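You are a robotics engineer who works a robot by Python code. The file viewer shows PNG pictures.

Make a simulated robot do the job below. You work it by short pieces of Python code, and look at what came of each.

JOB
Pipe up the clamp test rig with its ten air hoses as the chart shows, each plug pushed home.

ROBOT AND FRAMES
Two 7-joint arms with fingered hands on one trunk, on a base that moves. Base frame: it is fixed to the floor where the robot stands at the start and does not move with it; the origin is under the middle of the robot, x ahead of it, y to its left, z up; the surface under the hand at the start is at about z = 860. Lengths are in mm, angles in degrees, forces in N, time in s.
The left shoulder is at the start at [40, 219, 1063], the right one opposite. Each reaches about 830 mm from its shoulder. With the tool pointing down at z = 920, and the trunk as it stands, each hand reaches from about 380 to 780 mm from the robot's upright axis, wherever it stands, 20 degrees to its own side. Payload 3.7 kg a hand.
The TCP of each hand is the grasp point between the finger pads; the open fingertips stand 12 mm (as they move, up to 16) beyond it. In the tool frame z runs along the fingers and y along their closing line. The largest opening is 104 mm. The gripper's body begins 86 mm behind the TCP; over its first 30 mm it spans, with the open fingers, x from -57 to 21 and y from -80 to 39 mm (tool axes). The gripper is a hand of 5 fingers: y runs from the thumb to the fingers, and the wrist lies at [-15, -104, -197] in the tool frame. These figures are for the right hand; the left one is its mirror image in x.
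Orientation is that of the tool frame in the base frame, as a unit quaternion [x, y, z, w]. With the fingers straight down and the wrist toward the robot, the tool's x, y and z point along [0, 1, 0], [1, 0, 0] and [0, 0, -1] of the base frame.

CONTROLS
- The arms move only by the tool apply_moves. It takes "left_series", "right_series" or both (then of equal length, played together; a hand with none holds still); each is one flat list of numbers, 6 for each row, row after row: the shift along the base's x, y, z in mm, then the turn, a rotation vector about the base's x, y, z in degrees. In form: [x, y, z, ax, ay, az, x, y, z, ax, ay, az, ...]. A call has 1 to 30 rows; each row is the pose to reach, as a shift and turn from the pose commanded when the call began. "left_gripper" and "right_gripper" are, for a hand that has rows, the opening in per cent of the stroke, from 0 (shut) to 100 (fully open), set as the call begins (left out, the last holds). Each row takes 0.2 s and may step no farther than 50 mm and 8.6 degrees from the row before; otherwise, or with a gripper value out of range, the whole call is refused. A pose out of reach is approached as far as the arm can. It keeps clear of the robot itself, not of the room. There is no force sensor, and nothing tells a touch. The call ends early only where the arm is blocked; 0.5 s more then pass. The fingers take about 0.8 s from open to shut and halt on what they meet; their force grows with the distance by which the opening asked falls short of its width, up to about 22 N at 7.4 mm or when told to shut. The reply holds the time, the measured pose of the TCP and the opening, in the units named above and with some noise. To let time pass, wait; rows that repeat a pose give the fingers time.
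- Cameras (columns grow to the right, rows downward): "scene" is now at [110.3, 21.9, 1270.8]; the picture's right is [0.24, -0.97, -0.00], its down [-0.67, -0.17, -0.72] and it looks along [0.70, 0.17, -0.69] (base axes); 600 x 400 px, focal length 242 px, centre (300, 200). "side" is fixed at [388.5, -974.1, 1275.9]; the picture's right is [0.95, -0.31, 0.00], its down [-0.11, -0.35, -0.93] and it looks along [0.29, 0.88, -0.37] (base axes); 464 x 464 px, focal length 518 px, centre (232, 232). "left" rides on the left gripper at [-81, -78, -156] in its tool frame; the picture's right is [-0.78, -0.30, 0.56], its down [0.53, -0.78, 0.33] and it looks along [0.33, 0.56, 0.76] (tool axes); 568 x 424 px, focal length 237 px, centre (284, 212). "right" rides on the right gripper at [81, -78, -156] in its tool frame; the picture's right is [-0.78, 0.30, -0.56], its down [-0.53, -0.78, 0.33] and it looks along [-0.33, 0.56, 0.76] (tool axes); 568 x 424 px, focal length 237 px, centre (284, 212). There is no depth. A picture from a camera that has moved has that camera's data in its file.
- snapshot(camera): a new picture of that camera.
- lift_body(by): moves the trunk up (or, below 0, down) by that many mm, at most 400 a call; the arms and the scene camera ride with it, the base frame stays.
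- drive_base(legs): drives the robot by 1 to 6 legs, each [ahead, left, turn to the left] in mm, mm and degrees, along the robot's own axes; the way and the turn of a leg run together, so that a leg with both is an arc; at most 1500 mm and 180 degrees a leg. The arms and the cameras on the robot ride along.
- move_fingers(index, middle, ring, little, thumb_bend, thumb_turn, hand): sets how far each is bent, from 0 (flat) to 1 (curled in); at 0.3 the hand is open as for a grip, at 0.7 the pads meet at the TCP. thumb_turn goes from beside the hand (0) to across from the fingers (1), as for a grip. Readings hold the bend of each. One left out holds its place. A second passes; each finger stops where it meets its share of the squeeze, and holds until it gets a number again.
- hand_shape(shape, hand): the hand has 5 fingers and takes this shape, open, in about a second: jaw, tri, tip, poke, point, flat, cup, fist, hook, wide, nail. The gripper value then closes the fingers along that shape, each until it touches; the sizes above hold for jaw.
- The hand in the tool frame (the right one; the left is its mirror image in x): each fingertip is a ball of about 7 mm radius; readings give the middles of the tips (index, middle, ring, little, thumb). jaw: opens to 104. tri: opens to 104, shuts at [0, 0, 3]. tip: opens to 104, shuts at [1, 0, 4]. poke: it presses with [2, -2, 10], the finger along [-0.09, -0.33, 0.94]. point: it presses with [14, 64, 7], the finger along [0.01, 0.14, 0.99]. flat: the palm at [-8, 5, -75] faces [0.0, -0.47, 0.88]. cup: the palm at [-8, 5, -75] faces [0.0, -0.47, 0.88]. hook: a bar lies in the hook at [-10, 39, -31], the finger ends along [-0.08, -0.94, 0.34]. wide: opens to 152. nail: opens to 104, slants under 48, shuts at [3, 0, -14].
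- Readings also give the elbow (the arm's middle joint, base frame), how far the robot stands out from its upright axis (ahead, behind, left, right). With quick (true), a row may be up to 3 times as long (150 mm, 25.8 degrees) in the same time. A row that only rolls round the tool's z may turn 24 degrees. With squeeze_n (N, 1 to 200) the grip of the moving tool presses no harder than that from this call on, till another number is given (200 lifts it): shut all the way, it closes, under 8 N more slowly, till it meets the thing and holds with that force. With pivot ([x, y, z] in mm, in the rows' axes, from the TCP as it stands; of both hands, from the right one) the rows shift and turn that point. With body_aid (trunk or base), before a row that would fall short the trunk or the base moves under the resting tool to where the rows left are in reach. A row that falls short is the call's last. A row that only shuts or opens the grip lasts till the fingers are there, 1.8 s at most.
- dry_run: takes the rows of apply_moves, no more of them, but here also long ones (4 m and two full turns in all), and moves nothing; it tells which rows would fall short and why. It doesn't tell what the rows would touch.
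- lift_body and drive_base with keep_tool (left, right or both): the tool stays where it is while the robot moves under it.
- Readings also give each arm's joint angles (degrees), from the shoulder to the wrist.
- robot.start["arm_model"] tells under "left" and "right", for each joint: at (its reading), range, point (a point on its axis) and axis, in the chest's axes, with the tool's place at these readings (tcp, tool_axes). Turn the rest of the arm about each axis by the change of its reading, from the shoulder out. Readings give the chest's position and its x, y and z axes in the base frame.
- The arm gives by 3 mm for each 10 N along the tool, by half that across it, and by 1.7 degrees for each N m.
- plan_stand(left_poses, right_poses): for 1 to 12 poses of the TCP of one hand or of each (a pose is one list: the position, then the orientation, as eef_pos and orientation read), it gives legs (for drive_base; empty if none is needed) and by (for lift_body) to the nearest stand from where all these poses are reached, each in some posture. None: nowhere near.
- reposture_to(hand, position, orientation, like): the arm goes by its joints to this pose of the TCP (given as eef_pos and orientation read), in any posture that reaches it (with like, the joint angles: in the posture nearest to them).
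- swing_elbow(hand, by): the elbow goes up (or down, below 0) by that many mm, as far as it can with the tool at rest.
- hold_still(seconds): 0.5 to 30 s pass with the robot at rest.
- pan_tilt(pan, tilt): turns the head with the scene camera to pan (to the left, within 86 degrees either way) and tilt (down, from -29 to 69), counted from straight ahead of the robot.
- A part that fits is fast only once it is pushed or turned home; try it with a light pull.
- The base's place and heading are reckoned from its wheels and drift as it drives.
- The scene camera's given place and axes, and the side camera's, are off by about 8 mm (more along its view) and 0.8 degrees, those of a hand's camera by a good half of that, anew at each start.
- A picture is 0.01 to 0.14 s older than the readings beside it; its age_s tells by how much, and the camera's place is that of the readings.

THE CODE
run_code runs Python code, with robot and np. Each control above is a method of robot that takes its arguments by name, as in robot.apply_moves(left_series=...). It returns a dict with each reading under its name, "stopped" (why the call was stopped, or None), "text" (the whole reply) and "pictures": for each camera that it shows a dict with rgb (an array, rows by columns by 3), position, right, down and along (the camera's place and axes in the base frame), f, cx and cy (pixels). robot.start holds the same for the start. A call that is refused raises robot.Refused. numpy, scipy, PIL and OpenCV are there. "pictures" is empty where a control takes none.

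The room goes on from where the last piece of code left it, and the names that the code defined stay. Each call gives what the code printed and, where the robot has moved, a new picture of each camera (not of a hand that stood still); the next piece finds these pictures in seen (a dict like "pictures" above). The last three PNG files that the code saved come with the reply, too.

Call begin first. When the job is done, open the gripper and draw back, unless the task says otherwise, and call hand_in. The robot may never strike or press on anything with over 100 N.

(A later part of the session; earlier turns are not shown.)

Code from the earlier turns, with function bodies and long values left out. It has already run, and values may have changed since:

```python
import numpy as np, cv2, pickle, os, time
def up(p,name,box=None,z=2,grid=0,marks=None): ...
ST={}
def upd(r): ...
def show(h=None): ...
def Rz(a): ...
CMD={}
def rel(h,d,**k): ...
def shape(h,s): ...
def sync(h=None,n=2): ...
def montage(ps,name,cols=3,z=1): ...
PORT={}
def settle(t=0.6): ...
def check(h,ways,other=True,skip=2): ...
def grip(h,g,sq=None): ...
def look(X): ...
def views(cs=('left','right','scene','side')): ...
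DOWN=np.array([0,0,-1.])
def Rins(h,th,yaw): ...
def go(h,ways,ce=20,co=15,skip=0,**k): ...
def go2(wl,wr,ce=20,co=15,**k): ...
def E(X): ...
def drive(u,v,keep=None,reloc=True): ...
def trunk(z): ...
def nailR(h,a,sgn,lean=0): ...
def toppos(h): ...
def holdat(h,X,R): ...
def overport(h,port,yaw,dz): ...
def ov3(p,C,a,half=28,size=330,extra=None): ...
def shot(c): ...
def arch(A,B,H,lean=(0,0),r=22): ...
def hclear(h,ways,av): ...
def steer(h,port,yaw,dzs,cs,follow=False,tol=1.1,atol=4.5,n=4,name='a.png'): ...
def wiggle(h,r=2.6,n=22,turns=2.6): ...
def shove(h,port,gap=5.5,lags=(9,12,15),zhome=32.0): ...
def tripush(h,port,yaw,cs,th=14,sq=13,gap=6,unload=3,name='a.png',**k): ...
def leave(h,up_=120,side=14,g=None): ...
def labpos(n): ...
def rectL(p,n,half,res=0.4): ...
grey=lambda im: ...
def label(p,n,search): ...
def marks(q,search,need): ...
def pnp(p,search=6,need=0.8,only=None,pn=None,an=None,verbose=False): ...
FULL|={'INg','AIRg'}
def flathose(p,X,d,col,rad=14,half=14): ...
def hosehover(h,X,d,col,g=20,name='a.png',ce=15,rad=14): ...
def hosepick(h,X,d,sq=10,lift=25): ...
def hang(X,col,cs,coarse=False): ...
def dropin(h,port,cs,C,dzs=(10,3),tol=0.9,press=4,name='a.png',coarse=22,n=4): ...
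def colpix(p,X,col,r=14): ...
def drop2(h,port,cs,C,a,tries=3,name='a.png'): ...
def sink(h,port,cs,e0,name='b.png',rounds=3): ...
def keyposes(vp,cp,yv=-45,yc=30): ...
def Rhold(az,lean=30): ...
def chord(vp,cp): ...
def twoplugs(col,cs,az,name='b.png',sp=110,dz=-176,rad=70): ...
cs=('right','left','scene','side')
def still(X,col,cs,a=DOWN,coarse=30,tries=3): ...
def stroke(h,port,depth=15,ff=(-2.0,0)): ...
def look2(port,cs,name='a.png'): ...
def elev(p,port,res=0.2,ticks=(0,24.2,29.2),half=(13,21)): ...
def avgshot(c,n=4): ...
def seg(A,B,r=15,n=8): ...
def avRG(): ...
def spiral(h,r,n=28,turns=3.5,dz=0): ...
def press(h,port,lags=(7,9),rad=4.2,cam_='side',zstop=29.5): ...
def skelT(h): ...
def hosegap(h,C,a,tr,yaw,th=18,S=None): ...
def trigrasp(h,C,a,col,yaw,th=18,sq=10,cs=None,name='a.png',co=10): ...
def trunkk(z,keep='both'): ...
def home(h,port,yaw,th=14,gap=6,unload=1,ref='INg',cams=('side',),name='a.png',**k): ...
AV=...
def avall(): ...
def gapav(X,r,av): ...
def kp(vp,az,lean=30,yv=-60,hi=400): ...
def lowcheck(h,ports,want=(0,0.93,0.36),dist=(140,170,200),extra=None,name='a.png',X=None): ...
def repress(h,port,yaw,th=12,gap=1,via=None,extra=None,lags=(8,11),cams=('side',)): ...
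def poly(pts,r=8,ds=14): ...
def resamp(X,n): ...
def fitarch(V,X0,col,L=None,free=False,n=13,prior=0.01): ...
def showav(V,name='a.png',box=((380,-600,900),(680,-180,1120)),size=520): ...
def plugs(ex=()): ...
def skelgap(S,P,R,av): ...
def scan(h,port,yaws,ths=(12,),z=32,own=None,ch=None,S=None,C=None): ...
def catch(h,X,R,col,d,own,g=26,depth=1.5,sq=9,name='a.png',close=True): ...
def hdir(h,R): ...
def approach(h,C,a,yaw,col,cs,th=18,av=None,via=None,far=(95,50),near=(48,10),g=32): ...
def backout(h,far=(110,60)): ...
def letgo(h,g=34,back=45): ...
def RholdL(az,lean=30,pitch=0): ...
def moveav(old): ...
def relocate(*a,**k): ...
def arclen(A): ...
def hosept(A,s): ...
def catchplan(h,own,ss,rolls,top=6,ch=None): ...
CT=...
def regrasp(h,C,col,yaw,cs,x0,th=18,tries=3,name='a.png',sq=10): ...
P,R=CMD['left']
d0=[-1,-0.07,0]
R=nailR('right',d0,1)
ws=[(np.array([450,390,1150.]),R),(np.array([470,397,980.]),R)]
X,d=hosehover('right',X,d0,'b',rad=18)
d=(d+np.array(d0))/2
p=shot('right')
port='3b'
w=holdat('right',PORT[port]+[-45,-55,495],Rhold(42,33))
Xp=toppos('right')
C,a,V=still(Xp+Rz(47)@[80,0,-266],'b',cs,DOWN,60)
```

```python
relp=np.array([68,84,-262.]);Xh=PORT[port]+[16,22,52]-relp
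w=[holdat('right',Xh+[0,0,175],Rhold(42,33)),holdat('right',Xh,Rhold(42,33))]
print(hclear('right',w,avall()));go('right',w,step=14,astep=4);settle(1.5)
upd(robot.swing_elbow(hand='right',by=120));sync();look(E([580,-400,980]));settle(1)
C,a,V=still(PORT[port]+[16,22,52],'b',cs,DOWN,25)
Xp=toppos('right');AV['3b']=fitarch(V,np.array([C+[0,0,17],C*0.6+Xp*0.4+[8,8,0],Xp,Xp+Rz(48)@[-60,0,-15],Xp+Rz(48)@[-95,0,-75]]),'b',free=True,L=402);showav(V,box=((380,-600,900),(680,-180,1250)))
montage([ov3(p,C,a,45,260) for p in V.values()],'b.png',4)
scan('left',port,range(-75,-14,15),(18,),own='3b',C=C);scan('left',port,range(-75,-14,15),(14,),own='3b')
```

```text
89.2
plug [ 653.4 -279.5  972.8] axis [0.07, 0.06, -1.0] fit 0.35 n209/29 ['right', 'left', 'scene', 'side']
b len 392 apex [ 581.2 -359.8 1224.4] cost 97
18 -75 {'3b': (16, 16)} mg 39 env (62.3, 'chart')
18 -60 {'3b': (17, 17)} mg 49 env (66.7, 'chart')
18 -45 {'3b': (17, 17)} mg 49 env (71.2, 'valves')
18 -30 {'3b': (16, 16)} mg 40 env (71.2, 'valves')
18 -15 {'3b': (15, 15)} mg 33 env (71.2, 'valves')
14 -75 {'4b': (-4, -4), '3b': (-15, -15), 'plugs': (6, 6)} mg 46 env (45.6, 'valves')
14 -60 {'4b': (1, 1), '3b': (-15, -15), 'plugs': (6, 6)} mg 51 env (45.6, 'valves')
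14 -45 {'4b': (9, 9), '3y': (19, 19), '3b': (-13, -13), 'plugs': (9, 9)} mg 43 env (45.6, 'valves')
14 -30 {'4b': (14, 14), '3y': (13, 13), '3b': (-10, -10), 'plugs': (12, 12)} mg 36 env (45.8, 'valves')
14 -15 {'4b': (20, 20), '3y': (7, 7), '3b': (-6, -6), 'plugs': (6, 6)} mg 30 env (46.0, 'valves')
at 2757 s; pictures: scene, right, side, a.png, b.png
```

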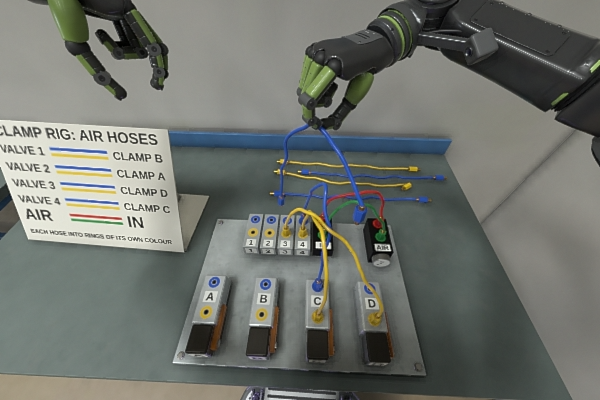

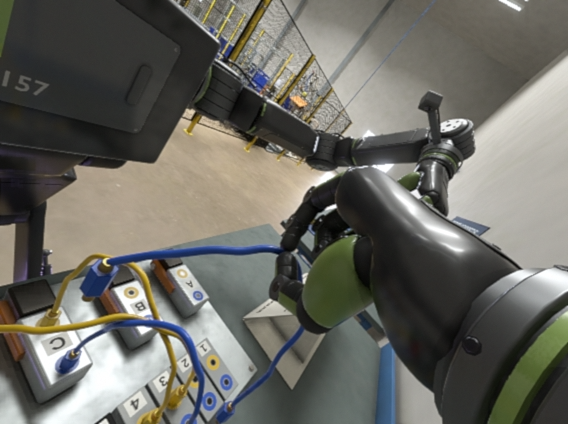

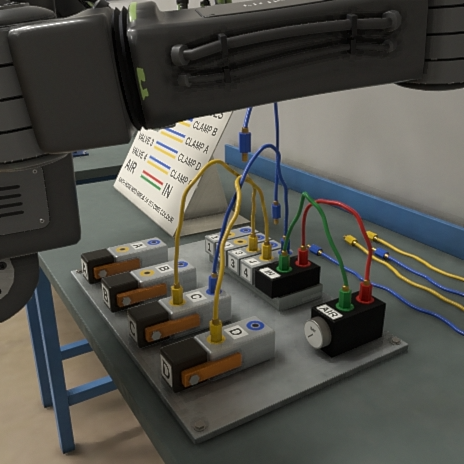

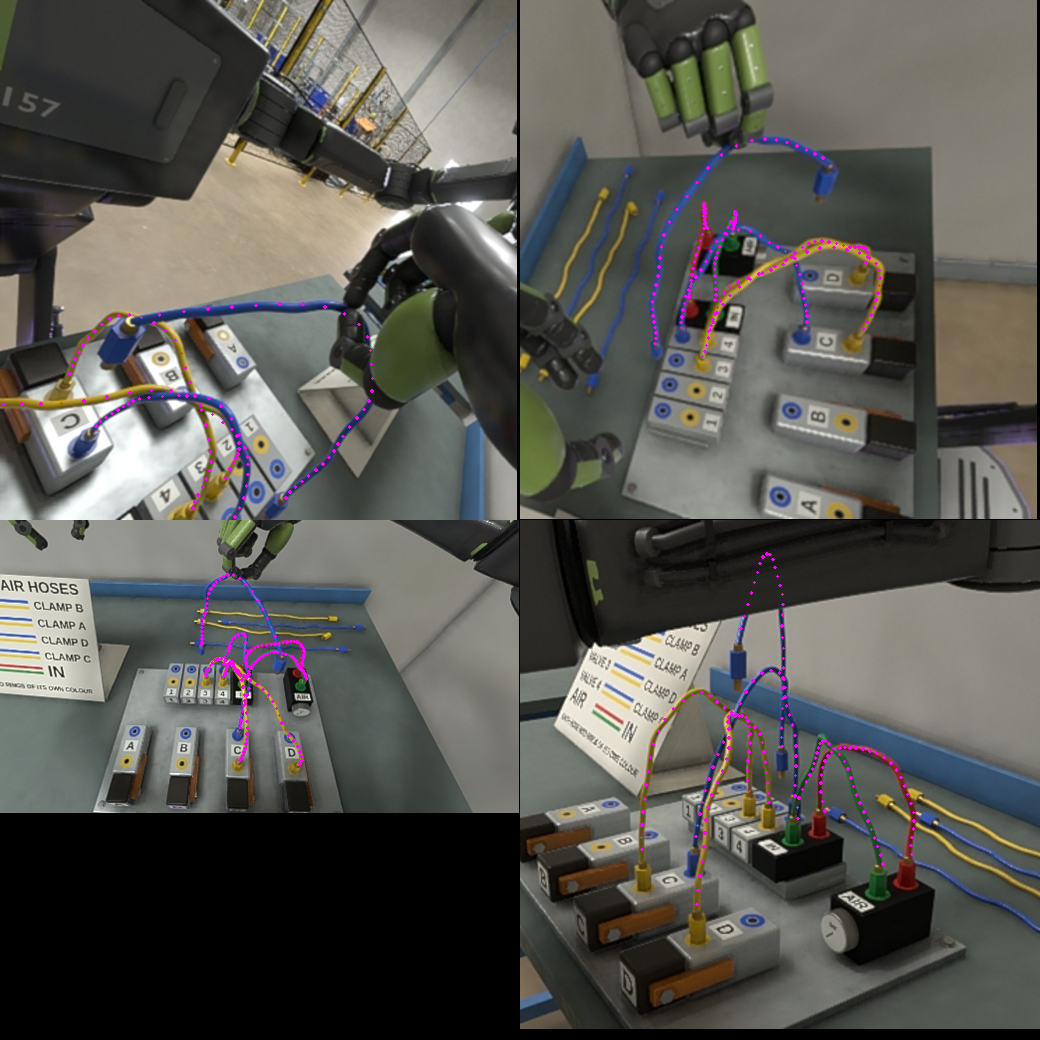

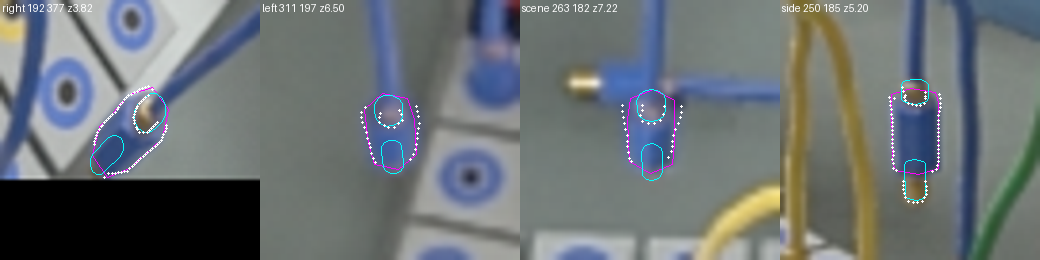

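```python
yaw=-34;oth=np.vstack([A for k,A in AV.items() if k!='3b'])
C,a,V=approach('left',C,a,yaw,'b',cs,av=oth)
C,a=trigrasp('left',C,a,'b',yaw,th=18,cs=cs,name='b.png')
t=np.array(ST['left_fingertips'])
if abs(t[0,1]-t[1,1])>4: C,a=regrasp('left',C,'b',yaw,cs,0.5,name='b.png')
go2([overport('left',port,yaw,15)],[(CMD['right'][0]+[-16,-22,-52],CMD['right'][1])],ce=4,step=12);settle()
print('chord',np.linalg.norm(toppos('right')-PORT[port]-[0,0,30]))
e,V=steer('left',port,yaw,[9,3],cs)
```

```text
hose clearance 93.3 pair at grasp (67.8, (17, 0))
plug [ 653.4 -280.1  972.9] axis [0.08, 0.06, -0.99] fit 0.27 n261/34 ['right', 'left', 'scene', 'side']
left c [-3.4 -2.1  6.4] th 17.8 ph 0.3 open 31.5 tips y [ 23.7  23.8 -25.6] rings [11, 10, 17, 8] fit 0.37 n254 sd [0.5 0.5]
left c [1.3 0.2 4.5] th 18.0 ph 1.0 open 31.5 tips y [ 23.7  23.8 -25.6] rings [11, 10, 17, 8] fit 0.30 n249 sd [0.5 0.5]
left c [ 2.6 -1.5  4.1] th 15.0 ph -1.8 open 6.0 tips y [  6.1  12.2 -12. ] rings [11, 10, 17, 8] fit 0.25 n110 sd [0.9 0.7]
plug [ 653.8 -281.4  972.4] axis [0.1, 0.05, -0.99] fit 0.34 n236/55 ['right', 'left', 'scene', 'side']
left c [ 0.6 -0.   3.3] th 18.1 ph -0.7 open 33.6 tips y [ 24.   24.2 -24.8] rings [11, 10, 17, 7] fit 0.36 n251 sd [0.5 0.5]
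left c [-0.1 -0.4  5.3] th 18.3 ph -0.8 open 33.6 tips y [ 24.   24.2 -24.8] rings [11, 10, 17, 8] fit 0.36 n244 sd [0.5 0.6]
left c [-0.6 -2.5  5.8] th 13.8 ph -0.4 open 9.2 tips y [  9.8   9.8 -14.4] rings [11, 10, 17, 8] fit 0.36 n143 sd [0.6 0.6]
chord 256.9189487944175
tip-port [ 2.6  1.5 13.6] tilt 0.1 c [-0.5 -2.3  8.3] th 14 ph -1 fit 0.35 n120 lag [0.9 2.6 0.5] [7, 9, 17, 8]
tip-port [-0.9 -0.9  8.9] tilt 1.4 c [ 0.2 -1.9  6.9] th 13 ph -1 fit 0.30 n107 lag [ 0.4  0.9 -0. ] [7, 8, 17, 8]
tip-port [ 0.3 -2.8  2.5] tilt 3.9 c [ 1.1 -1.9  7.7] th 10 ph -0 fit 0.60 n110 lag [0.5 0.4 0.6] [7, 8, 17, 8]
tip-port [0.8 1.7 3.9] tilt 1.3 c [-0.6 -1.4  7.6] th 14 ph -2 fit 0.19 n79 lag [1.8 1.3 1.1] [7, 8, 17, 8]
tip-port [ 0.3 -1.7  2.9] tilt 3.8 c [-1.3 -2.5  6.5] th 10 ph 1 fit 0.37 n103 lag [ 1.8  1.7 -0.2] [7, 8, 17, 8]
tip-port [-0.1 -0.4  2.5] tilt 4.5 c [ 0.3 -2.3  7. ] th 9 ph 1 fit 0.28 n93 lag [ 1.7  1.4 -0.5] [7, 8, 17, 8]
=> e [-0.2 -0.5  2.6] tilt 3.1
at 2785 s; pictures: scene, right, left, side, b.png, a.png
```

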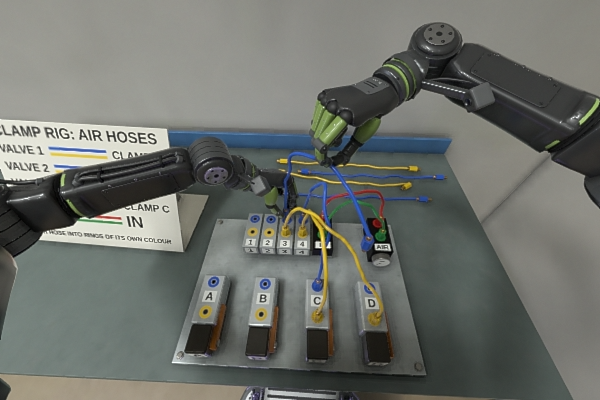

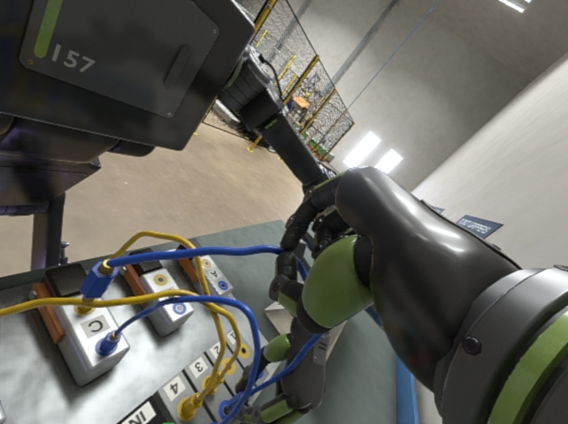

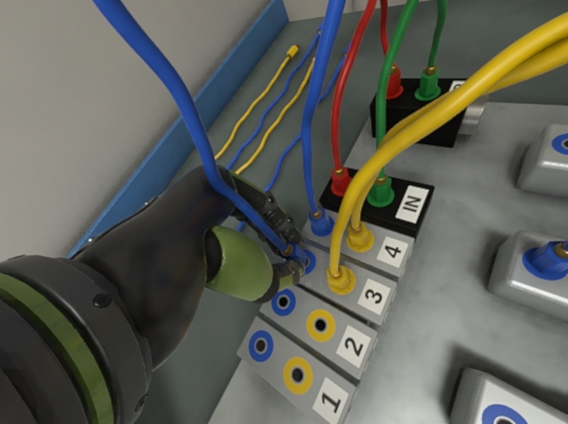

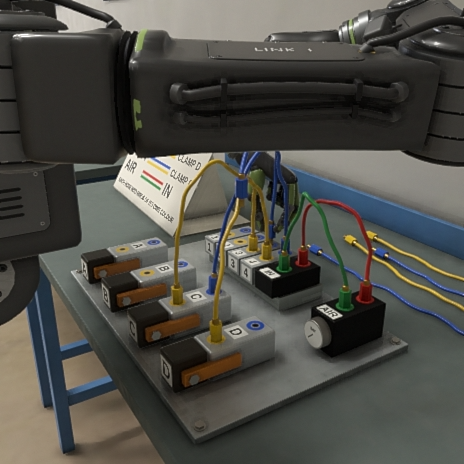

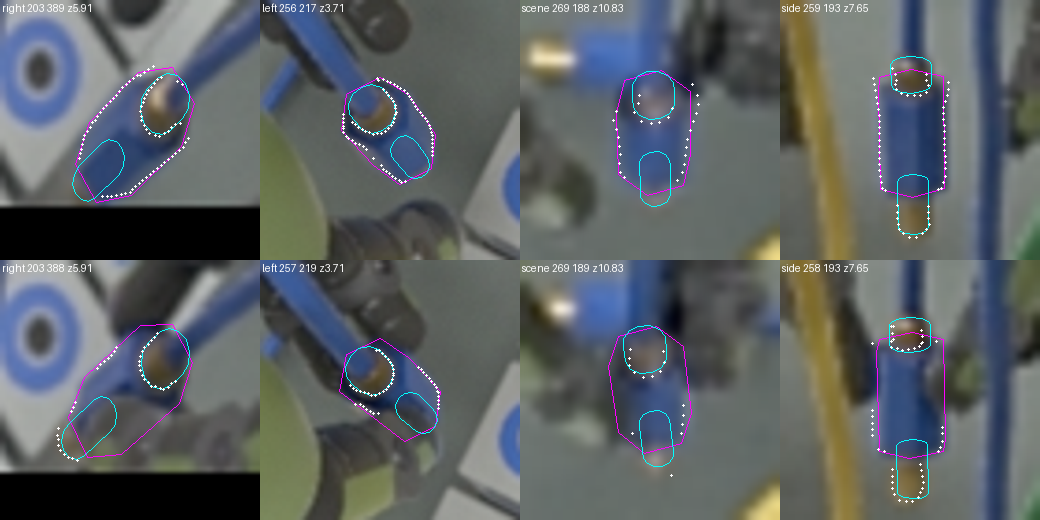

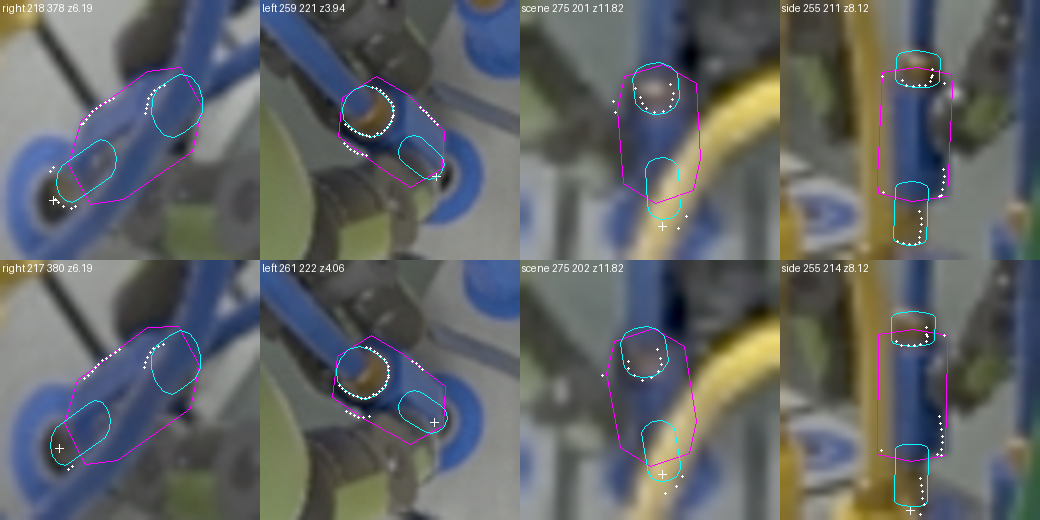

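```python
e=sink('left',port,cs,e)
if e[2]<-3.5 and np.linalg.norm(e[:2])<2.8:
    home('left',port,yaw,th=14,gap=12+e[2],cams=('side',),ref='4y',lags=(7,9,11),zstop=29.0)
    FULL.add(port);backout('left',(80,50));settle();sync()
    V=views(cs);Xp=toppos('right')
    AV['3b']=fitarch(V,np.array([PORT[port]+[0,0,30],PORT[port]*0.5+Xp*0.5+[25,25,15],Xp,Xp+Rz(48)@[-60,0,-15],Xp+Rz(48)@[-95,0,-75]]),'b',free=True,L=400)
    p=lowcheck('left',[port],want=(0.1,0.95,0.27),dist=(120,150,180));montage([elev(p,k,0.1) for k in('3b','3y','4b')],'c.png',5)
```

```text
[ 0.1  1.1 -2.7] lag 1.3 | [-0.2 -0.1 -6.8] lag 0.7
tip-port [ 0.1  0.6 -4.9] tilt 3.2 c [ 0.1 -1.9  5. ] th 11 ph -1 fit 0.30 n89 lag [1.2 1.3 0.4] [6, 7, 17, 8]
c[-0.2  2.3] z41.3 | p lag5 z37.5 r9.3 c[ 0.6 -2.9] | w lag3 z34.6 r7.9 c[2.7 0.1] | p lag7 z33.0 r8.2 c[ 1.3 -1.4] | w lag11 z34.9 r8.0 c[ 1.6 -0.3] | p lag11 z35.0 r8.0 c[ 1.6 -0.5] | w lag12 z33.9 r8.2 c[ 2.7 -0.6]
b len 393 apex [ 550.8 -390.  1165.2] cost 245
view left (90, -15, -30, (0.45, -0.15), 120) off 17 P [ 733.9 -338.3  916.6] {'env': np.float64(31.0), 'oth': np.float64(117.0), 'mg': np.float64(42.0), 'el': array([ 443.,  -53., 1071.])}
hose clearance 35.7
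at 2842 s; pictures: scene, left, side, b.png, a.png, c.png
```

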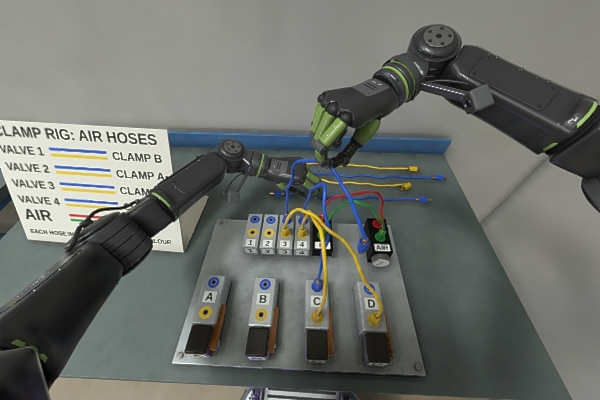

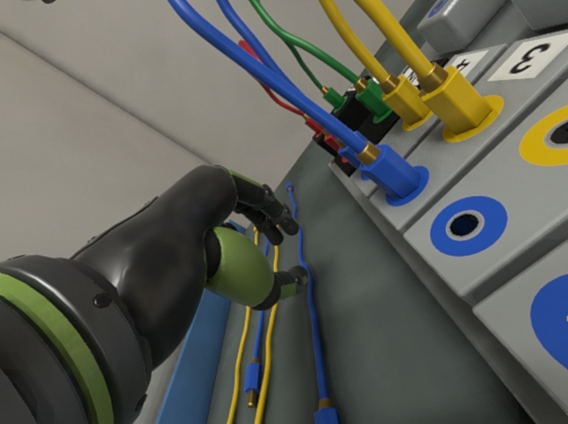

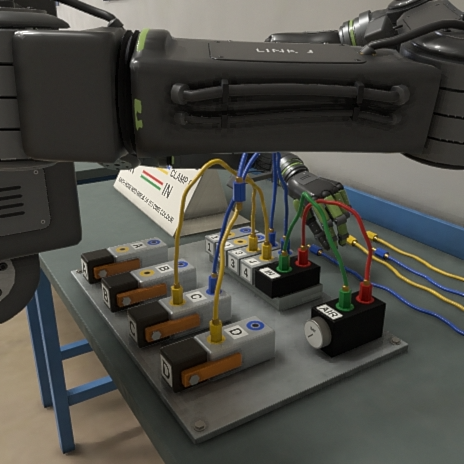

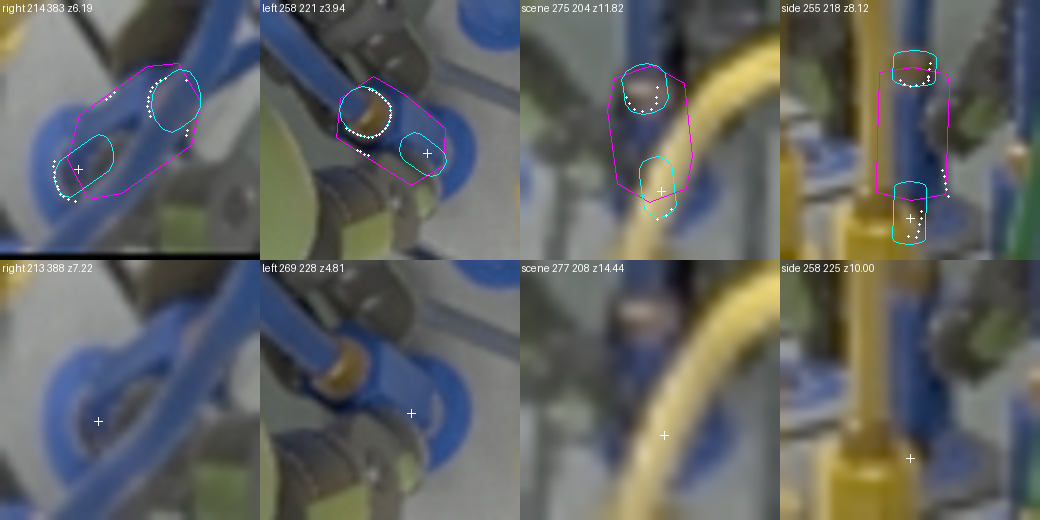

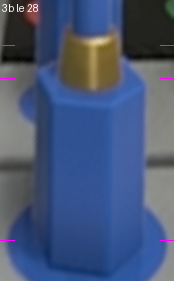

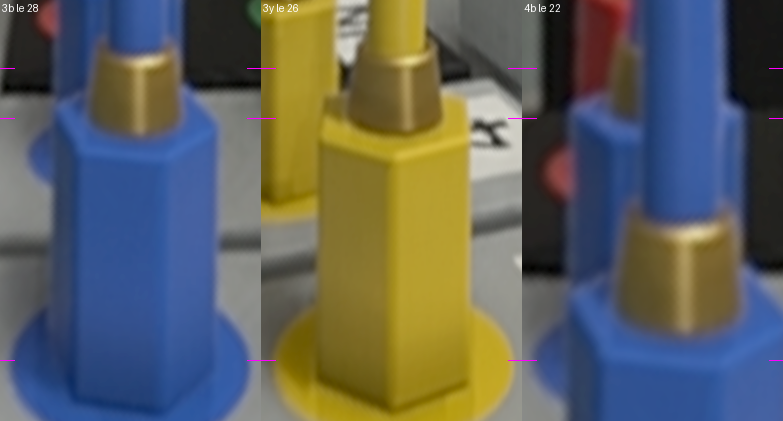

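```python
P,R=CMD['left'];go('left',[(P+[0,30,70],R),(E([660,-220,1160]),Rins('left',25,-45))],ce=10);sync()
shape('left','nail');grip('left',24);sync();show()
V=views(cs);AV['3b']=fitarch(V,AV['3b'],'b',free=True,L=400,prior=0.03);showav(V,box=((380,-600,900),(680,-180,1250)))
o=catchplan('left','3b',(185,195,205),(15,25,35),8)
```

```text
left ikerr 0.0 env (10.1, 'chart', 16) other (129.9, (4, 10)) q [ 87.   51.7 -66.3  81.6 117.4 -81.2  -9.2] elb [ 388.2   79.3 1230.5]
env 8.8 other 130.8 body 242 margin 34
Traceback (most recent call last):
  File "code284", line 1, in <module>
    P,R=CMD['left'];go('left',[(P+[0,30,70],R),(E([660,-220,1160]),Rins('left',25,-45))],ce=10);sync()
                    ~~^^^^^^^^^^^^^^^^^^^^^^^^^^^^^^^^^^^^^^^^^^^^^^^^^^^^^^^^^^^^^^^^^^^^^^^^^
RuntimeError: path not clear
at 2842 s; pictures: none, as the robot has not moved
```

```python
P,R=CMD['left'];ws=[(P+[-5,5,80],R),(E([670,-270,1150]),Rins('left',22,-55))];check('left',ws);print(hclear('left',ws,avall()))
go('left',ws,ce=10);sync()
shape('left','nail');grip('left',24);sync();show()
V=views(cs);AV['3b']=fitarch(V,AV['3b'],'b',free=True,L=400,prior=0.03);showav(V,box=((380,-600,900),(680,-180,1250)))
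o=catchplan('left','3b',(185,195,205),(15,25,35),8)
```

```text
left ikerr 0.0 env (37.4, 'chart', 20) other (105.3, (4, 10)) q [ 88.3  42.7 -68.8  77.3 116.9 -82.  -15.8] elb [ 425.8   46.3 1233.2]
47.3
left T [ 667.6 -202.9 1152.1] z [-0.31, -0.21, -0.93] y [0.58, -0.82, -0.0] open 26.5 q [89.6, 42.9, -69.7, 77.6, 117.3, -82.0, -15.1] elb [ 424.2   48.6 1236.9]
right T [ 563.5 -371.7 1167.7] z [-0.37, 0.4, -0.84] y [-0.56, 0.62, 0.55] open 0.0 q [87.9, 31.5, -78.1, 83.6, 154.3, -80.4, -75.0] elb [ 525.3 -737.9 1222.7]
b len 385 apex [ 547.8 -400.7 1159.4] cost 334
s 185 roll 15 dp 0 hand 18 hoses 12 mg 20 az 64 pitch 21 [ 618.2 -353.6 1106.2]
s 185 roll 25 dp 0 hand 23 hoses 9 mg 14 az 64 pitch 21 [ 618.2 -353.6 1106.2]
s 185 roll 35 dp 0 hand 27 hoses 6 mg 11 az 64 pitch 21 [ 618.2 -353.6 1106.2]
s 195 roll 25 dp 0 hand 16 hoses 5 mg 16 az 59 pitch 21 [ 613.7 -361.9 1109.6]
s 195 roll 15 dp 0 hand 10 hoses 7 mg 22 az 59 pitch 21 [ 613.7 -361.9 1109.6]
s 195 roll 35 dp 0 hand 19 hoses 3 mg 12 az 59 pitch 21 [ 613.7 -361.9 1109.6]
s 205 roll 15 dp 0 hand 7 hoses 5 mg 24 az 53 pitch 23 [ 608.5 -369.6 1113.2]
s 205 roll 25 dp 0 hand 13 hoses 2 mg 18 az 53 pitch 23 [ 608.5 -369.6 1113.2]
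at 2850 s; pictures: scene, left, side, a.png
```

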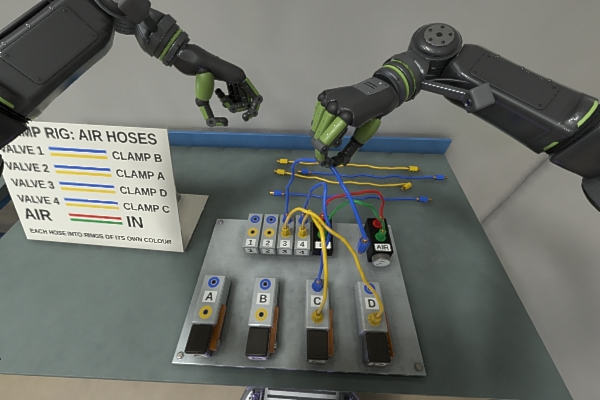

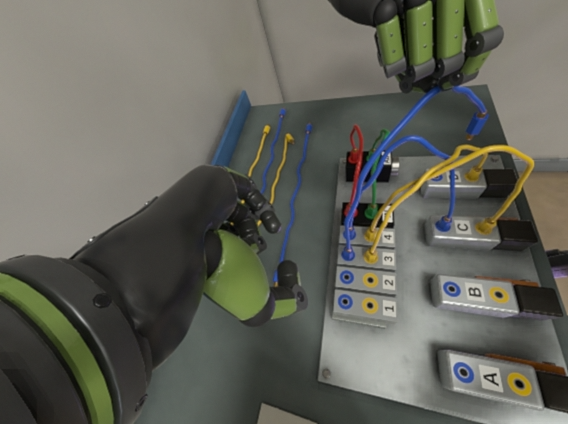

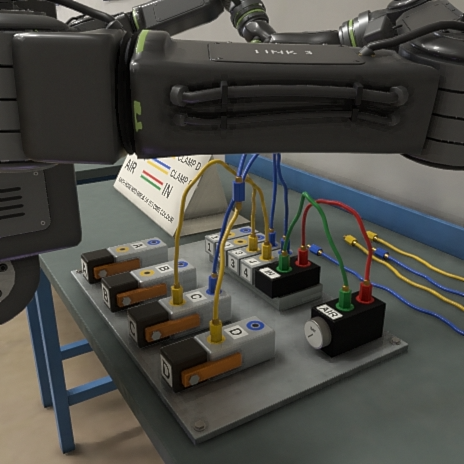

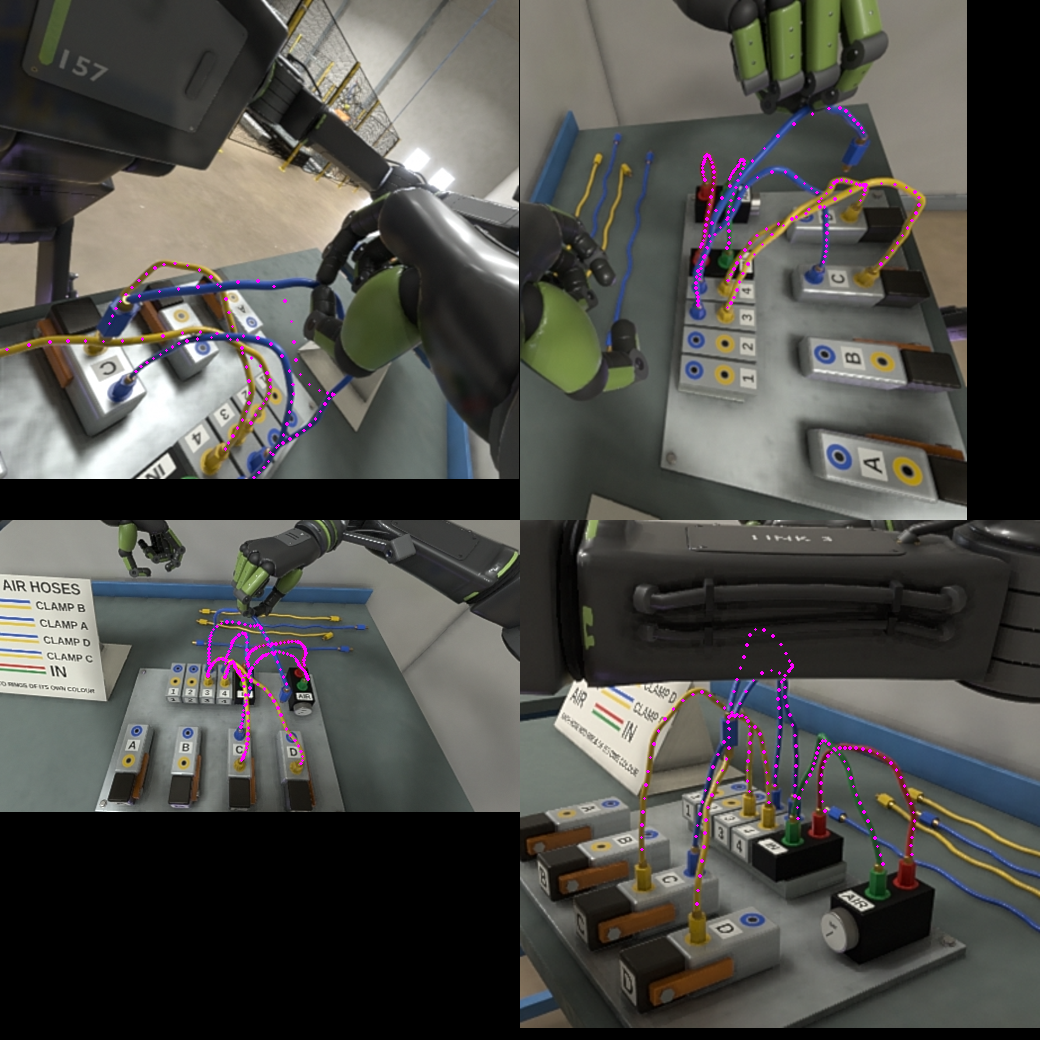

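```python
s58=open('/workdir/runs/start0/lib58.py').read();i=s58.index('def fitarch');j=s58.index('def showav')
src=s58[i:j].replace("prior=0.01):","prior=0.01,thru=None,caps=(25,10,4)):").replace("for cap in(25,10,4)","for cap in caps").replace("            l=np.linalg.norm(np.diff(K_","            if thru is not None: r.append(4*(np.array([np.interp(thru[0]/L,ts,X[:,k]) for k in range(3)])-thru[1])*[1,1,1])\n            l=np.linalg.norm(np.diff(K_")
open('/workdir/runs/start0/lib62.py','a').write(src);exec(src)
Xp=toppos('right');P0=PORT[port]
AV['3b']=fitarch(V,np.array([P0+[0,0,30],P0+[-2,-2,100],P0+[-10,-12,170],P0+[-35,-40,215],Xp,Xp+Rz(50)@[-55,0,-20],Xp+Rz(50)@[-95,0,-80]]),'b',free=True,L=398,prior=0.03,thru=(270,Xp),caps=(8,4));showav(V,box=((380,-600,900),(680,-180,1250)))
o=catchplan('left','3b',(185,195,205),(15,25,35),8)
```

```text
b len 403 apex [ 567.  -381.  1177.5] cost 163
s 185 roll 15 dp 0 hand 57 hoses 37 mg 33 az 47 pitch 38 [ 608.4 -326.7 1120.8]
s 195 roll 15 dp 0 hand 51 hoses 36 mg 29 az 50 pitch 40 [ 603.2 -332.6 1127.1]
s 185 roll 15 dp -15 hand 40 hoses 37 mg 27 az 47 pitch 38 [ 608.4 -326.7 1120.8]
s 185 roll 25 dp 0 hand 57 hoses 41 mg 26 az 47 pitch 38 [ 608.4 -326.7 1120.8]
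s 205 roll 15 dp 0 hand 48 hoses 37 mg 25 az 56 pitch 47 [ 598.6 -338.5 1133.7]
s 195 roll 15 dp -15 hand 34 hoses 36 mg 25 az 50 pitch 40 [ 603.2 -332.6 1127.1]
s 195 roll 25 dp 0 hand 51 hoses 40 mg 22 az 50 pitch 40 [ 603.2 -332.6 1127.1]
s 205 roll 15 dp -15 hand 34 hoses 37 mg 22 az 56 pitch 47 [ 598.6 -338.5 1133.7]
at 2850 s; pictures: a.png
```

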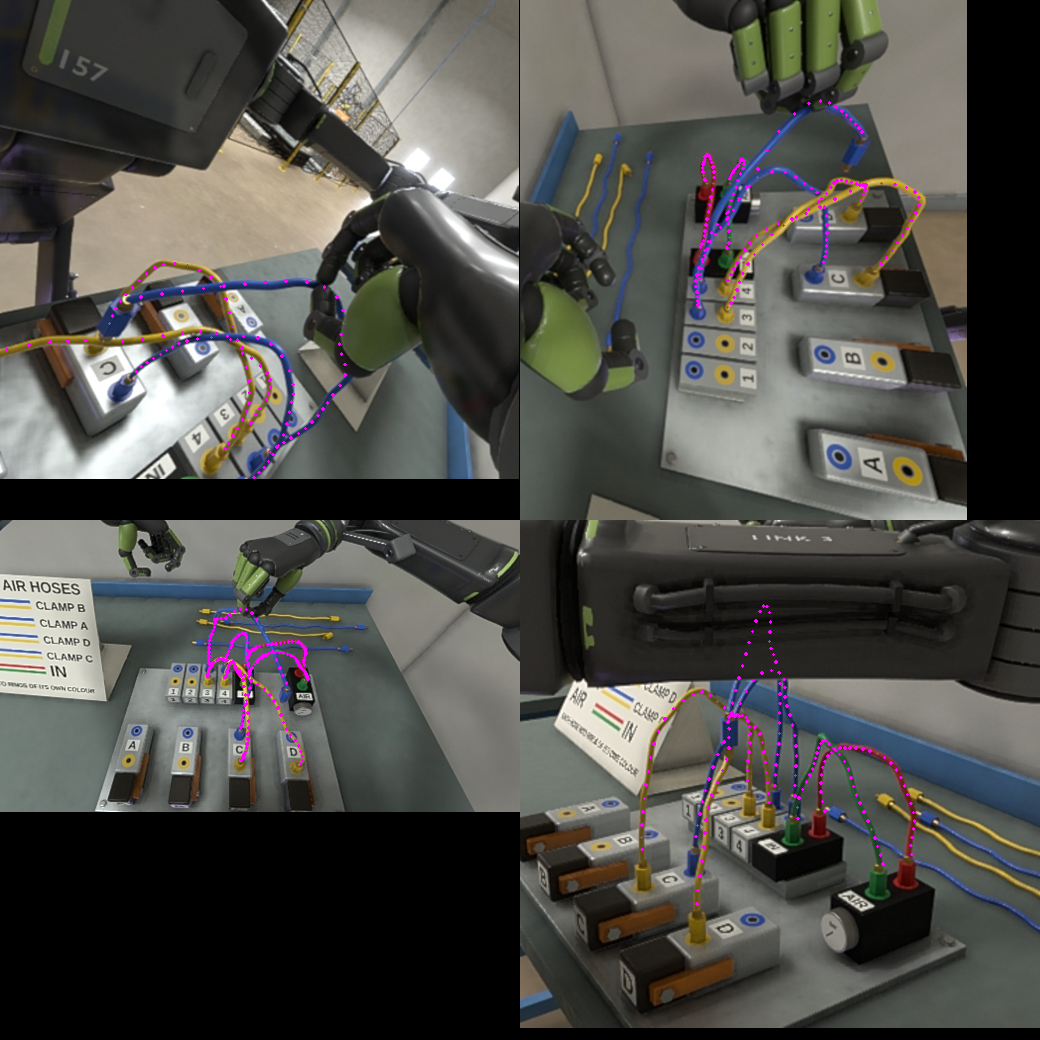

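```python
o=catchplan('left','3b',(205,),(18,),2);o=[x for x in o if x[3]==0][0];X,d,R=o[9:]
catch('left',X,R,'b',d,'3b',g=24,depth=1.0)
```

```text
s 205 roll 18 dp 0 hand 48 hoses 38 mg 23 az 56 pitch 47 [ 598.6 -338.5 1133.7]
s 205 roll 18 dp -15 hand 34 hoses 39 mg 20 az 56 pitch 47 [ 598.6 -338.5 1133.7]
gap to others 38 path 62.0
hose [ 609.3 -336.9 1140.5] [0.55, 0.56, -0.61] score 1.23 ['left', 'scene']
hose in hand [-1.9  7.6 18.7]
hose [ 609.3 -336.9 1140.5] [0.55, 0.56, -0.61] score 1.26 ['left', 'scene']
hose in hand [-1.3  2.2  0.4]
tips [ -4.5   5.1 -12.5] [ -3.  -11.7 -14.8] gap 16.8
at 2861 s; pictures: scene, left, side, a.png
```

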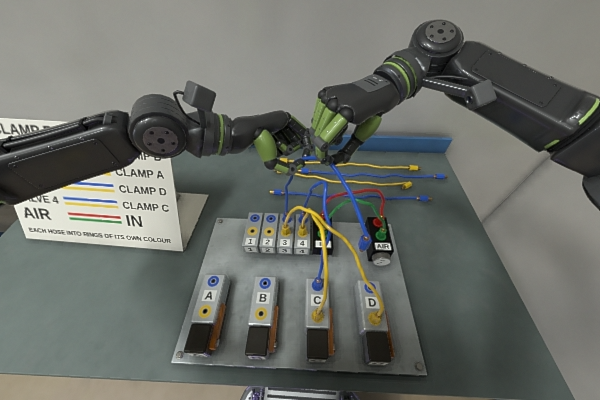

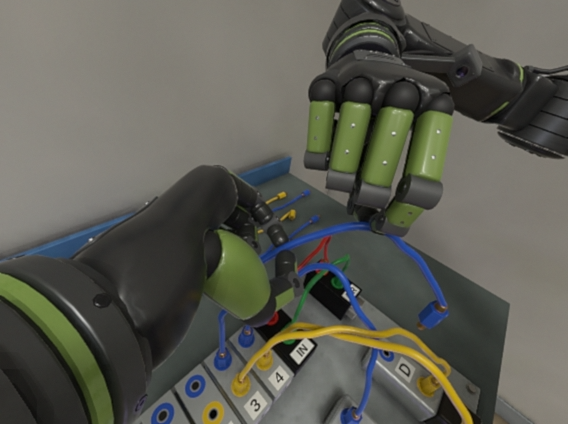

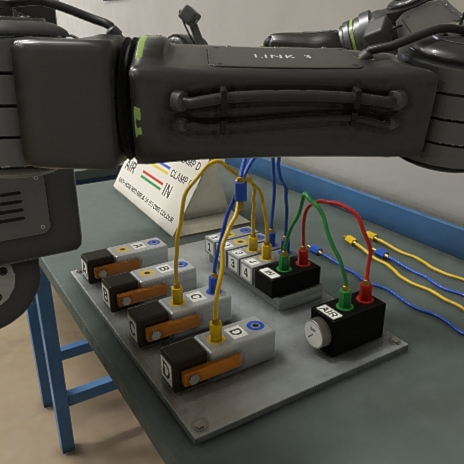

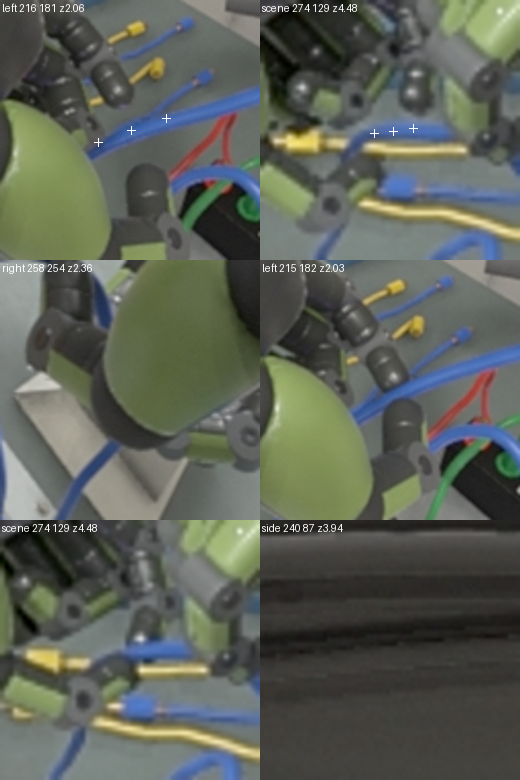

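```python
XL=toppos('left');XR=toppos('right');Rl_=CMD['left'][1];Rr_=CMD['right'][1]
XL2=XL+[-4,-10,-5];XR2=XL2+Rz(8)@(XR-XL)+[0,0,-8]
go2([holdat('left',XL2,Rz(6)@Rl_)],[holdat('right',XR2,Rz(3)@Rr_)],co=2,step=6,astep=3)
letgo('right',30,40);rel('right',[-10,-80,20]);settle(1)
go('right',(E([600,-600,1190]),Rins('right',20,15)));shape('right','tri');grip('right',32);sync();show()
trunkk(1330,'left');drive(-30,-420,keep='left');show();settle(1)
XL=toppos('left');C,a,V=still(XL+Rz(55)@[-120,0,-135],'b',cs,DOWN,45);print(XL,C-XL,np.linalg.norm(XL-PORT['3b']-[0,0,30]))
P0=PORT['3b'];AV['3b']=fitarch(V,np.array([P0+[0,0,30],P0*0.5+XL*0.5+[5,5,15],XL,XL*0.5+C*0.5+Rz(55)@[-15,0,50],C+[0,0,17]]),'b',L=400,thru=(208,XL),caps=(10,4));showav(V,'b.png',box=((380,-600,900),(680,-180,1220)))
scan('right','Db',range(-45,31,15),(18,),own='3b',C=C);scan('right','Db',range(-45,31,15),(14,),own='3b')
```

```text
left T [ 600.2 -357.2 1122.7] z [-0.05, -0.76, -0.65] y [0.94, -0.25, 0.22] open 0.0 q [78.0, 53.8, -78.9, 125.3, 64.6, -30.1, 74.4] elb [ 373.7   84.5 1196.1]
right T [ 626.7 -538.9 1190.3] z [-0.09, 0.33, -0.94] y [0.96, 0.26, -0.0] open 35.1 q [105.2, 65.8, -79.2, 119.8, 92.5, -69.8, 54.2] elb [ 398.9 -881.9 1272.9]
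rig at [-0.68, 64.35, 0.0, 5.14] marks 14 rms 0.05 base [ -26.6 -418.2    0. ]
left T [ 600.  -355.3 1123. ] z [-0.05, -0.76, -0.65] y [0.95, -0.24, 0.21] open 0.0 q [77.9, 31.9, -71.8, 75.7, 106.4, -36.4, 20.4] elb [ 267.4  -12.9 1178.8]
right T [ 436.7 -553.2 1189.9] z [-0.09, 0.33, -0.94] y [0.96, 0.27, -0.0] open 35.1 q [105.2, 66.0, -79.1, 120.0, 92.5, -69.8, 54.3] elb [ 208.2 -893.6 1276.9]
plug [ 529.4 -459.5 1006. ] axis [-0.04, -0.0, -1.0] fit 0.52 n200/63 ['right', 'left', 'scene', 'side']
[ 596.3 -346.7 1133.6] [ -67.  -112.7 -127.6] 198.35243344216553
b len 399 apex [ 582.3 -371.2 1140.1] cost 211
18 -45 {'3y': (-10, -11)} mg 6 env (108.2, 'air')
18 -30 {'3y': (-8, -8)} mg 19 env (108.0, 'air')
18 -15 {'3y': (-4, -4)} mg 32 env (108.7, 'air')
18 0 {'3y': (4, 4)} mg 35 env (110.1, 'air')
18 15 {'3y': (14, 14), '3b': (16, 16)} mg 40 env (111.3, 'valves')
18 30 {'g': (21, 13), '3b': (11, 11)} mg 47 env (109.2, 'valves')
14 -45 {'4y': (8, 8), '3y': (-14, -14), 'plugs': (34, 8)} mg 9 env (45.6, 'clamps')
14 -30 {'3y': (-9, -9), 'plugs': (26, 10)} mg 21 env (45.8, 'clamps')
14 -15 {'3y': (-4, -4), 'plugs': (20, 15)} mg 29 env (46.1, 'clamps')
14 0 {'3y': (3, 3), 'plugs': (17, 17)} mg 31 env (46.5, 'clamps')
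14 15 {'3y': (10, 10), 'plugs': (19, 19)} mg 34 env (46.5, 'clamps')
14 30 {'3y': (19, 19), '3b': (20, 20)} mg 40 env (46.3, 'clamps')
at 2887 s; pictures: scene, right, left, side, b.png
```

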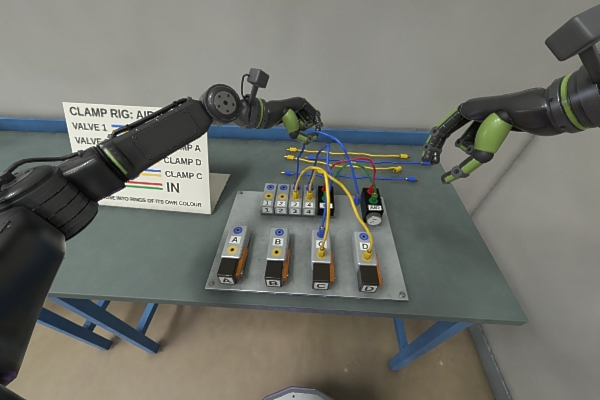

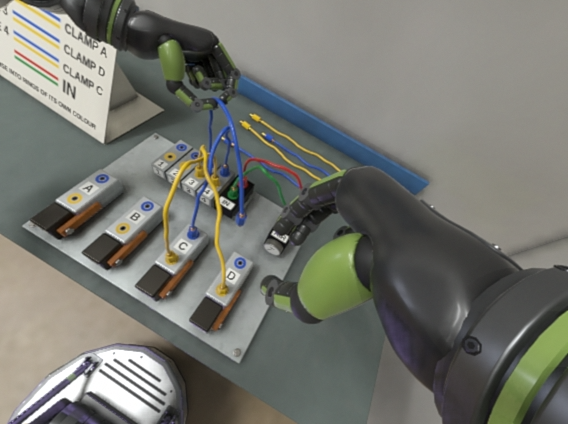

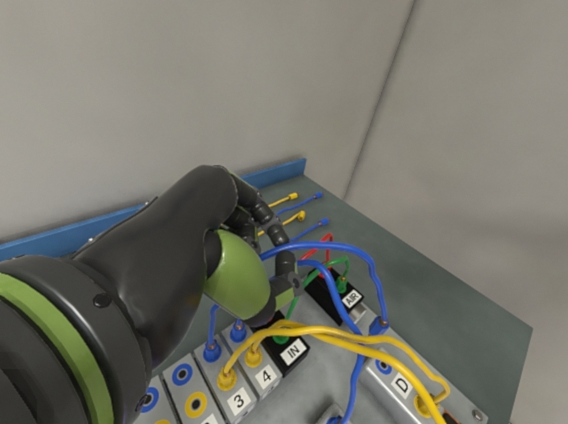

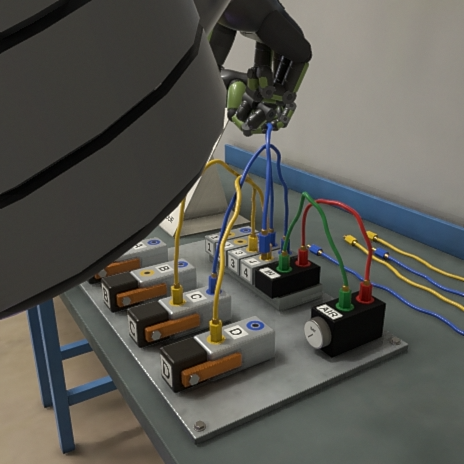

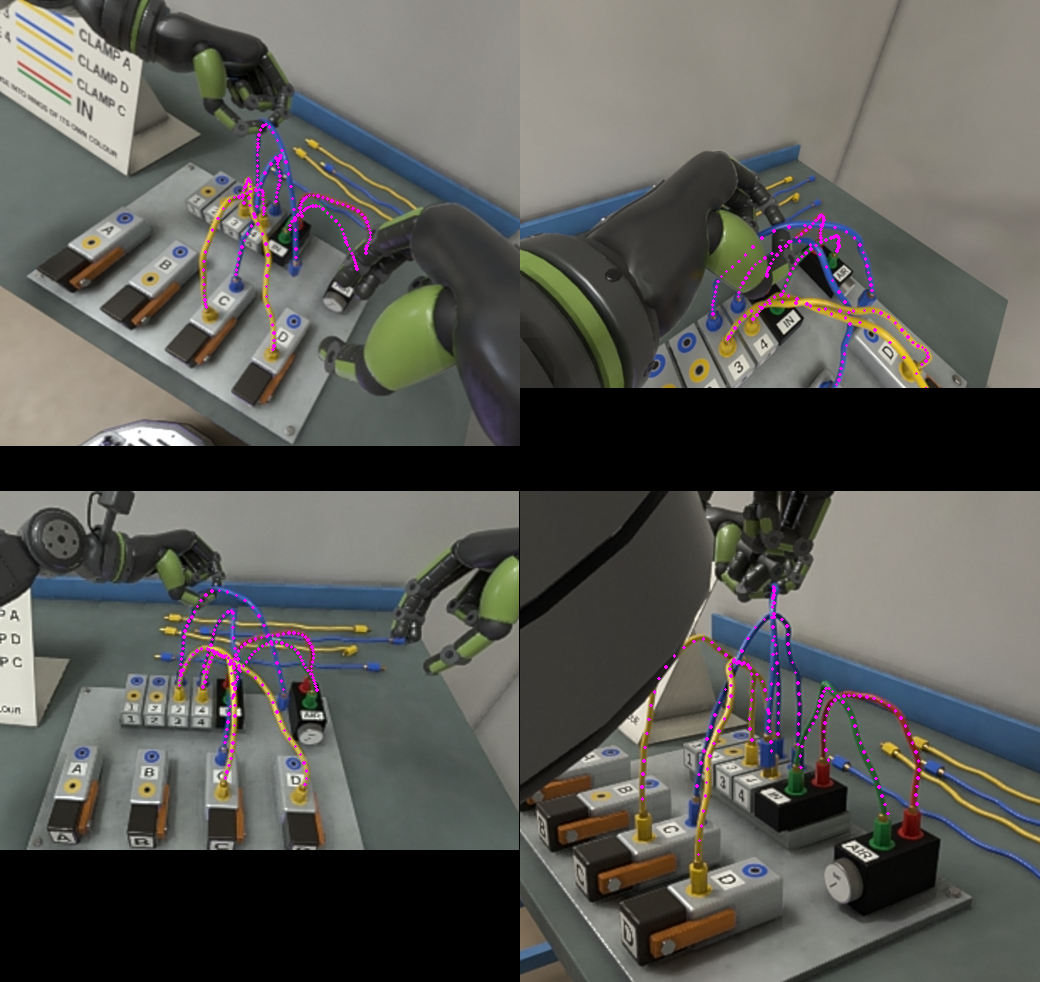

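```python
src='''
def takeplug(h,C,a,yaw,col,cs,th=18,av=None,x0=None,**k):
    global CT
    CT0=CT.copy();x0=x0 if x0 is not None else (-1.3 if h=='right' else 0.0);CT=np.array([x0,0.3,5.5])
    try:
        C,a,V=approach(h,C,a,yaw,col,cs,th=th,av=av,**k)
        C,a=trigrasp(h,C,a,col,yaw,th=th,cs=cs,name='b.png')
    finally: CT=CT0
    t=np.array(ST[h+'_fingertips']);d=t[0,1]-t[1,1]
    if abs(d)>4: C,a=regrasp(h,C,col,yaw,cs,x0-(1 if h=='right' else -1)*np.sign(d)*0.6,th=th,name='b.png')
    return C,a
'''
open('/workdir/runs/start0/lib62.py','a').write(src);exec(src)
yaw=20;port='Db'
C,a=takeplug('right',C,a,yaw,'b',cs,av=avall())
```

```text
hose clearance 31.5 pair at grasp (91.3, (4, 1))
plug [ 530.3 -459.  1005.2] axis [-0.02, -0.0, -1.0] fit 0.47 n172/67 ['right', 'left', 'scene']
right c [-1.5 -1.7  5.7] th 19.1 ph -0.9 open 35.2 tips y [ 24.5  23.5 -25. ] rings [7, 6, 13, 3] fit 0.54 n176 sd [0.7 0.6]
right c [-1.6 -4.2  6. ] th 19.6 ph 4.8 open 6.3 tips y [  6.8   5.8 -16.9] rings [8, 7, 14, 3] fit 0.25 n81 sd [1.3 0.6]
at 2897 s; pictures: scene, right, side, b.png
```

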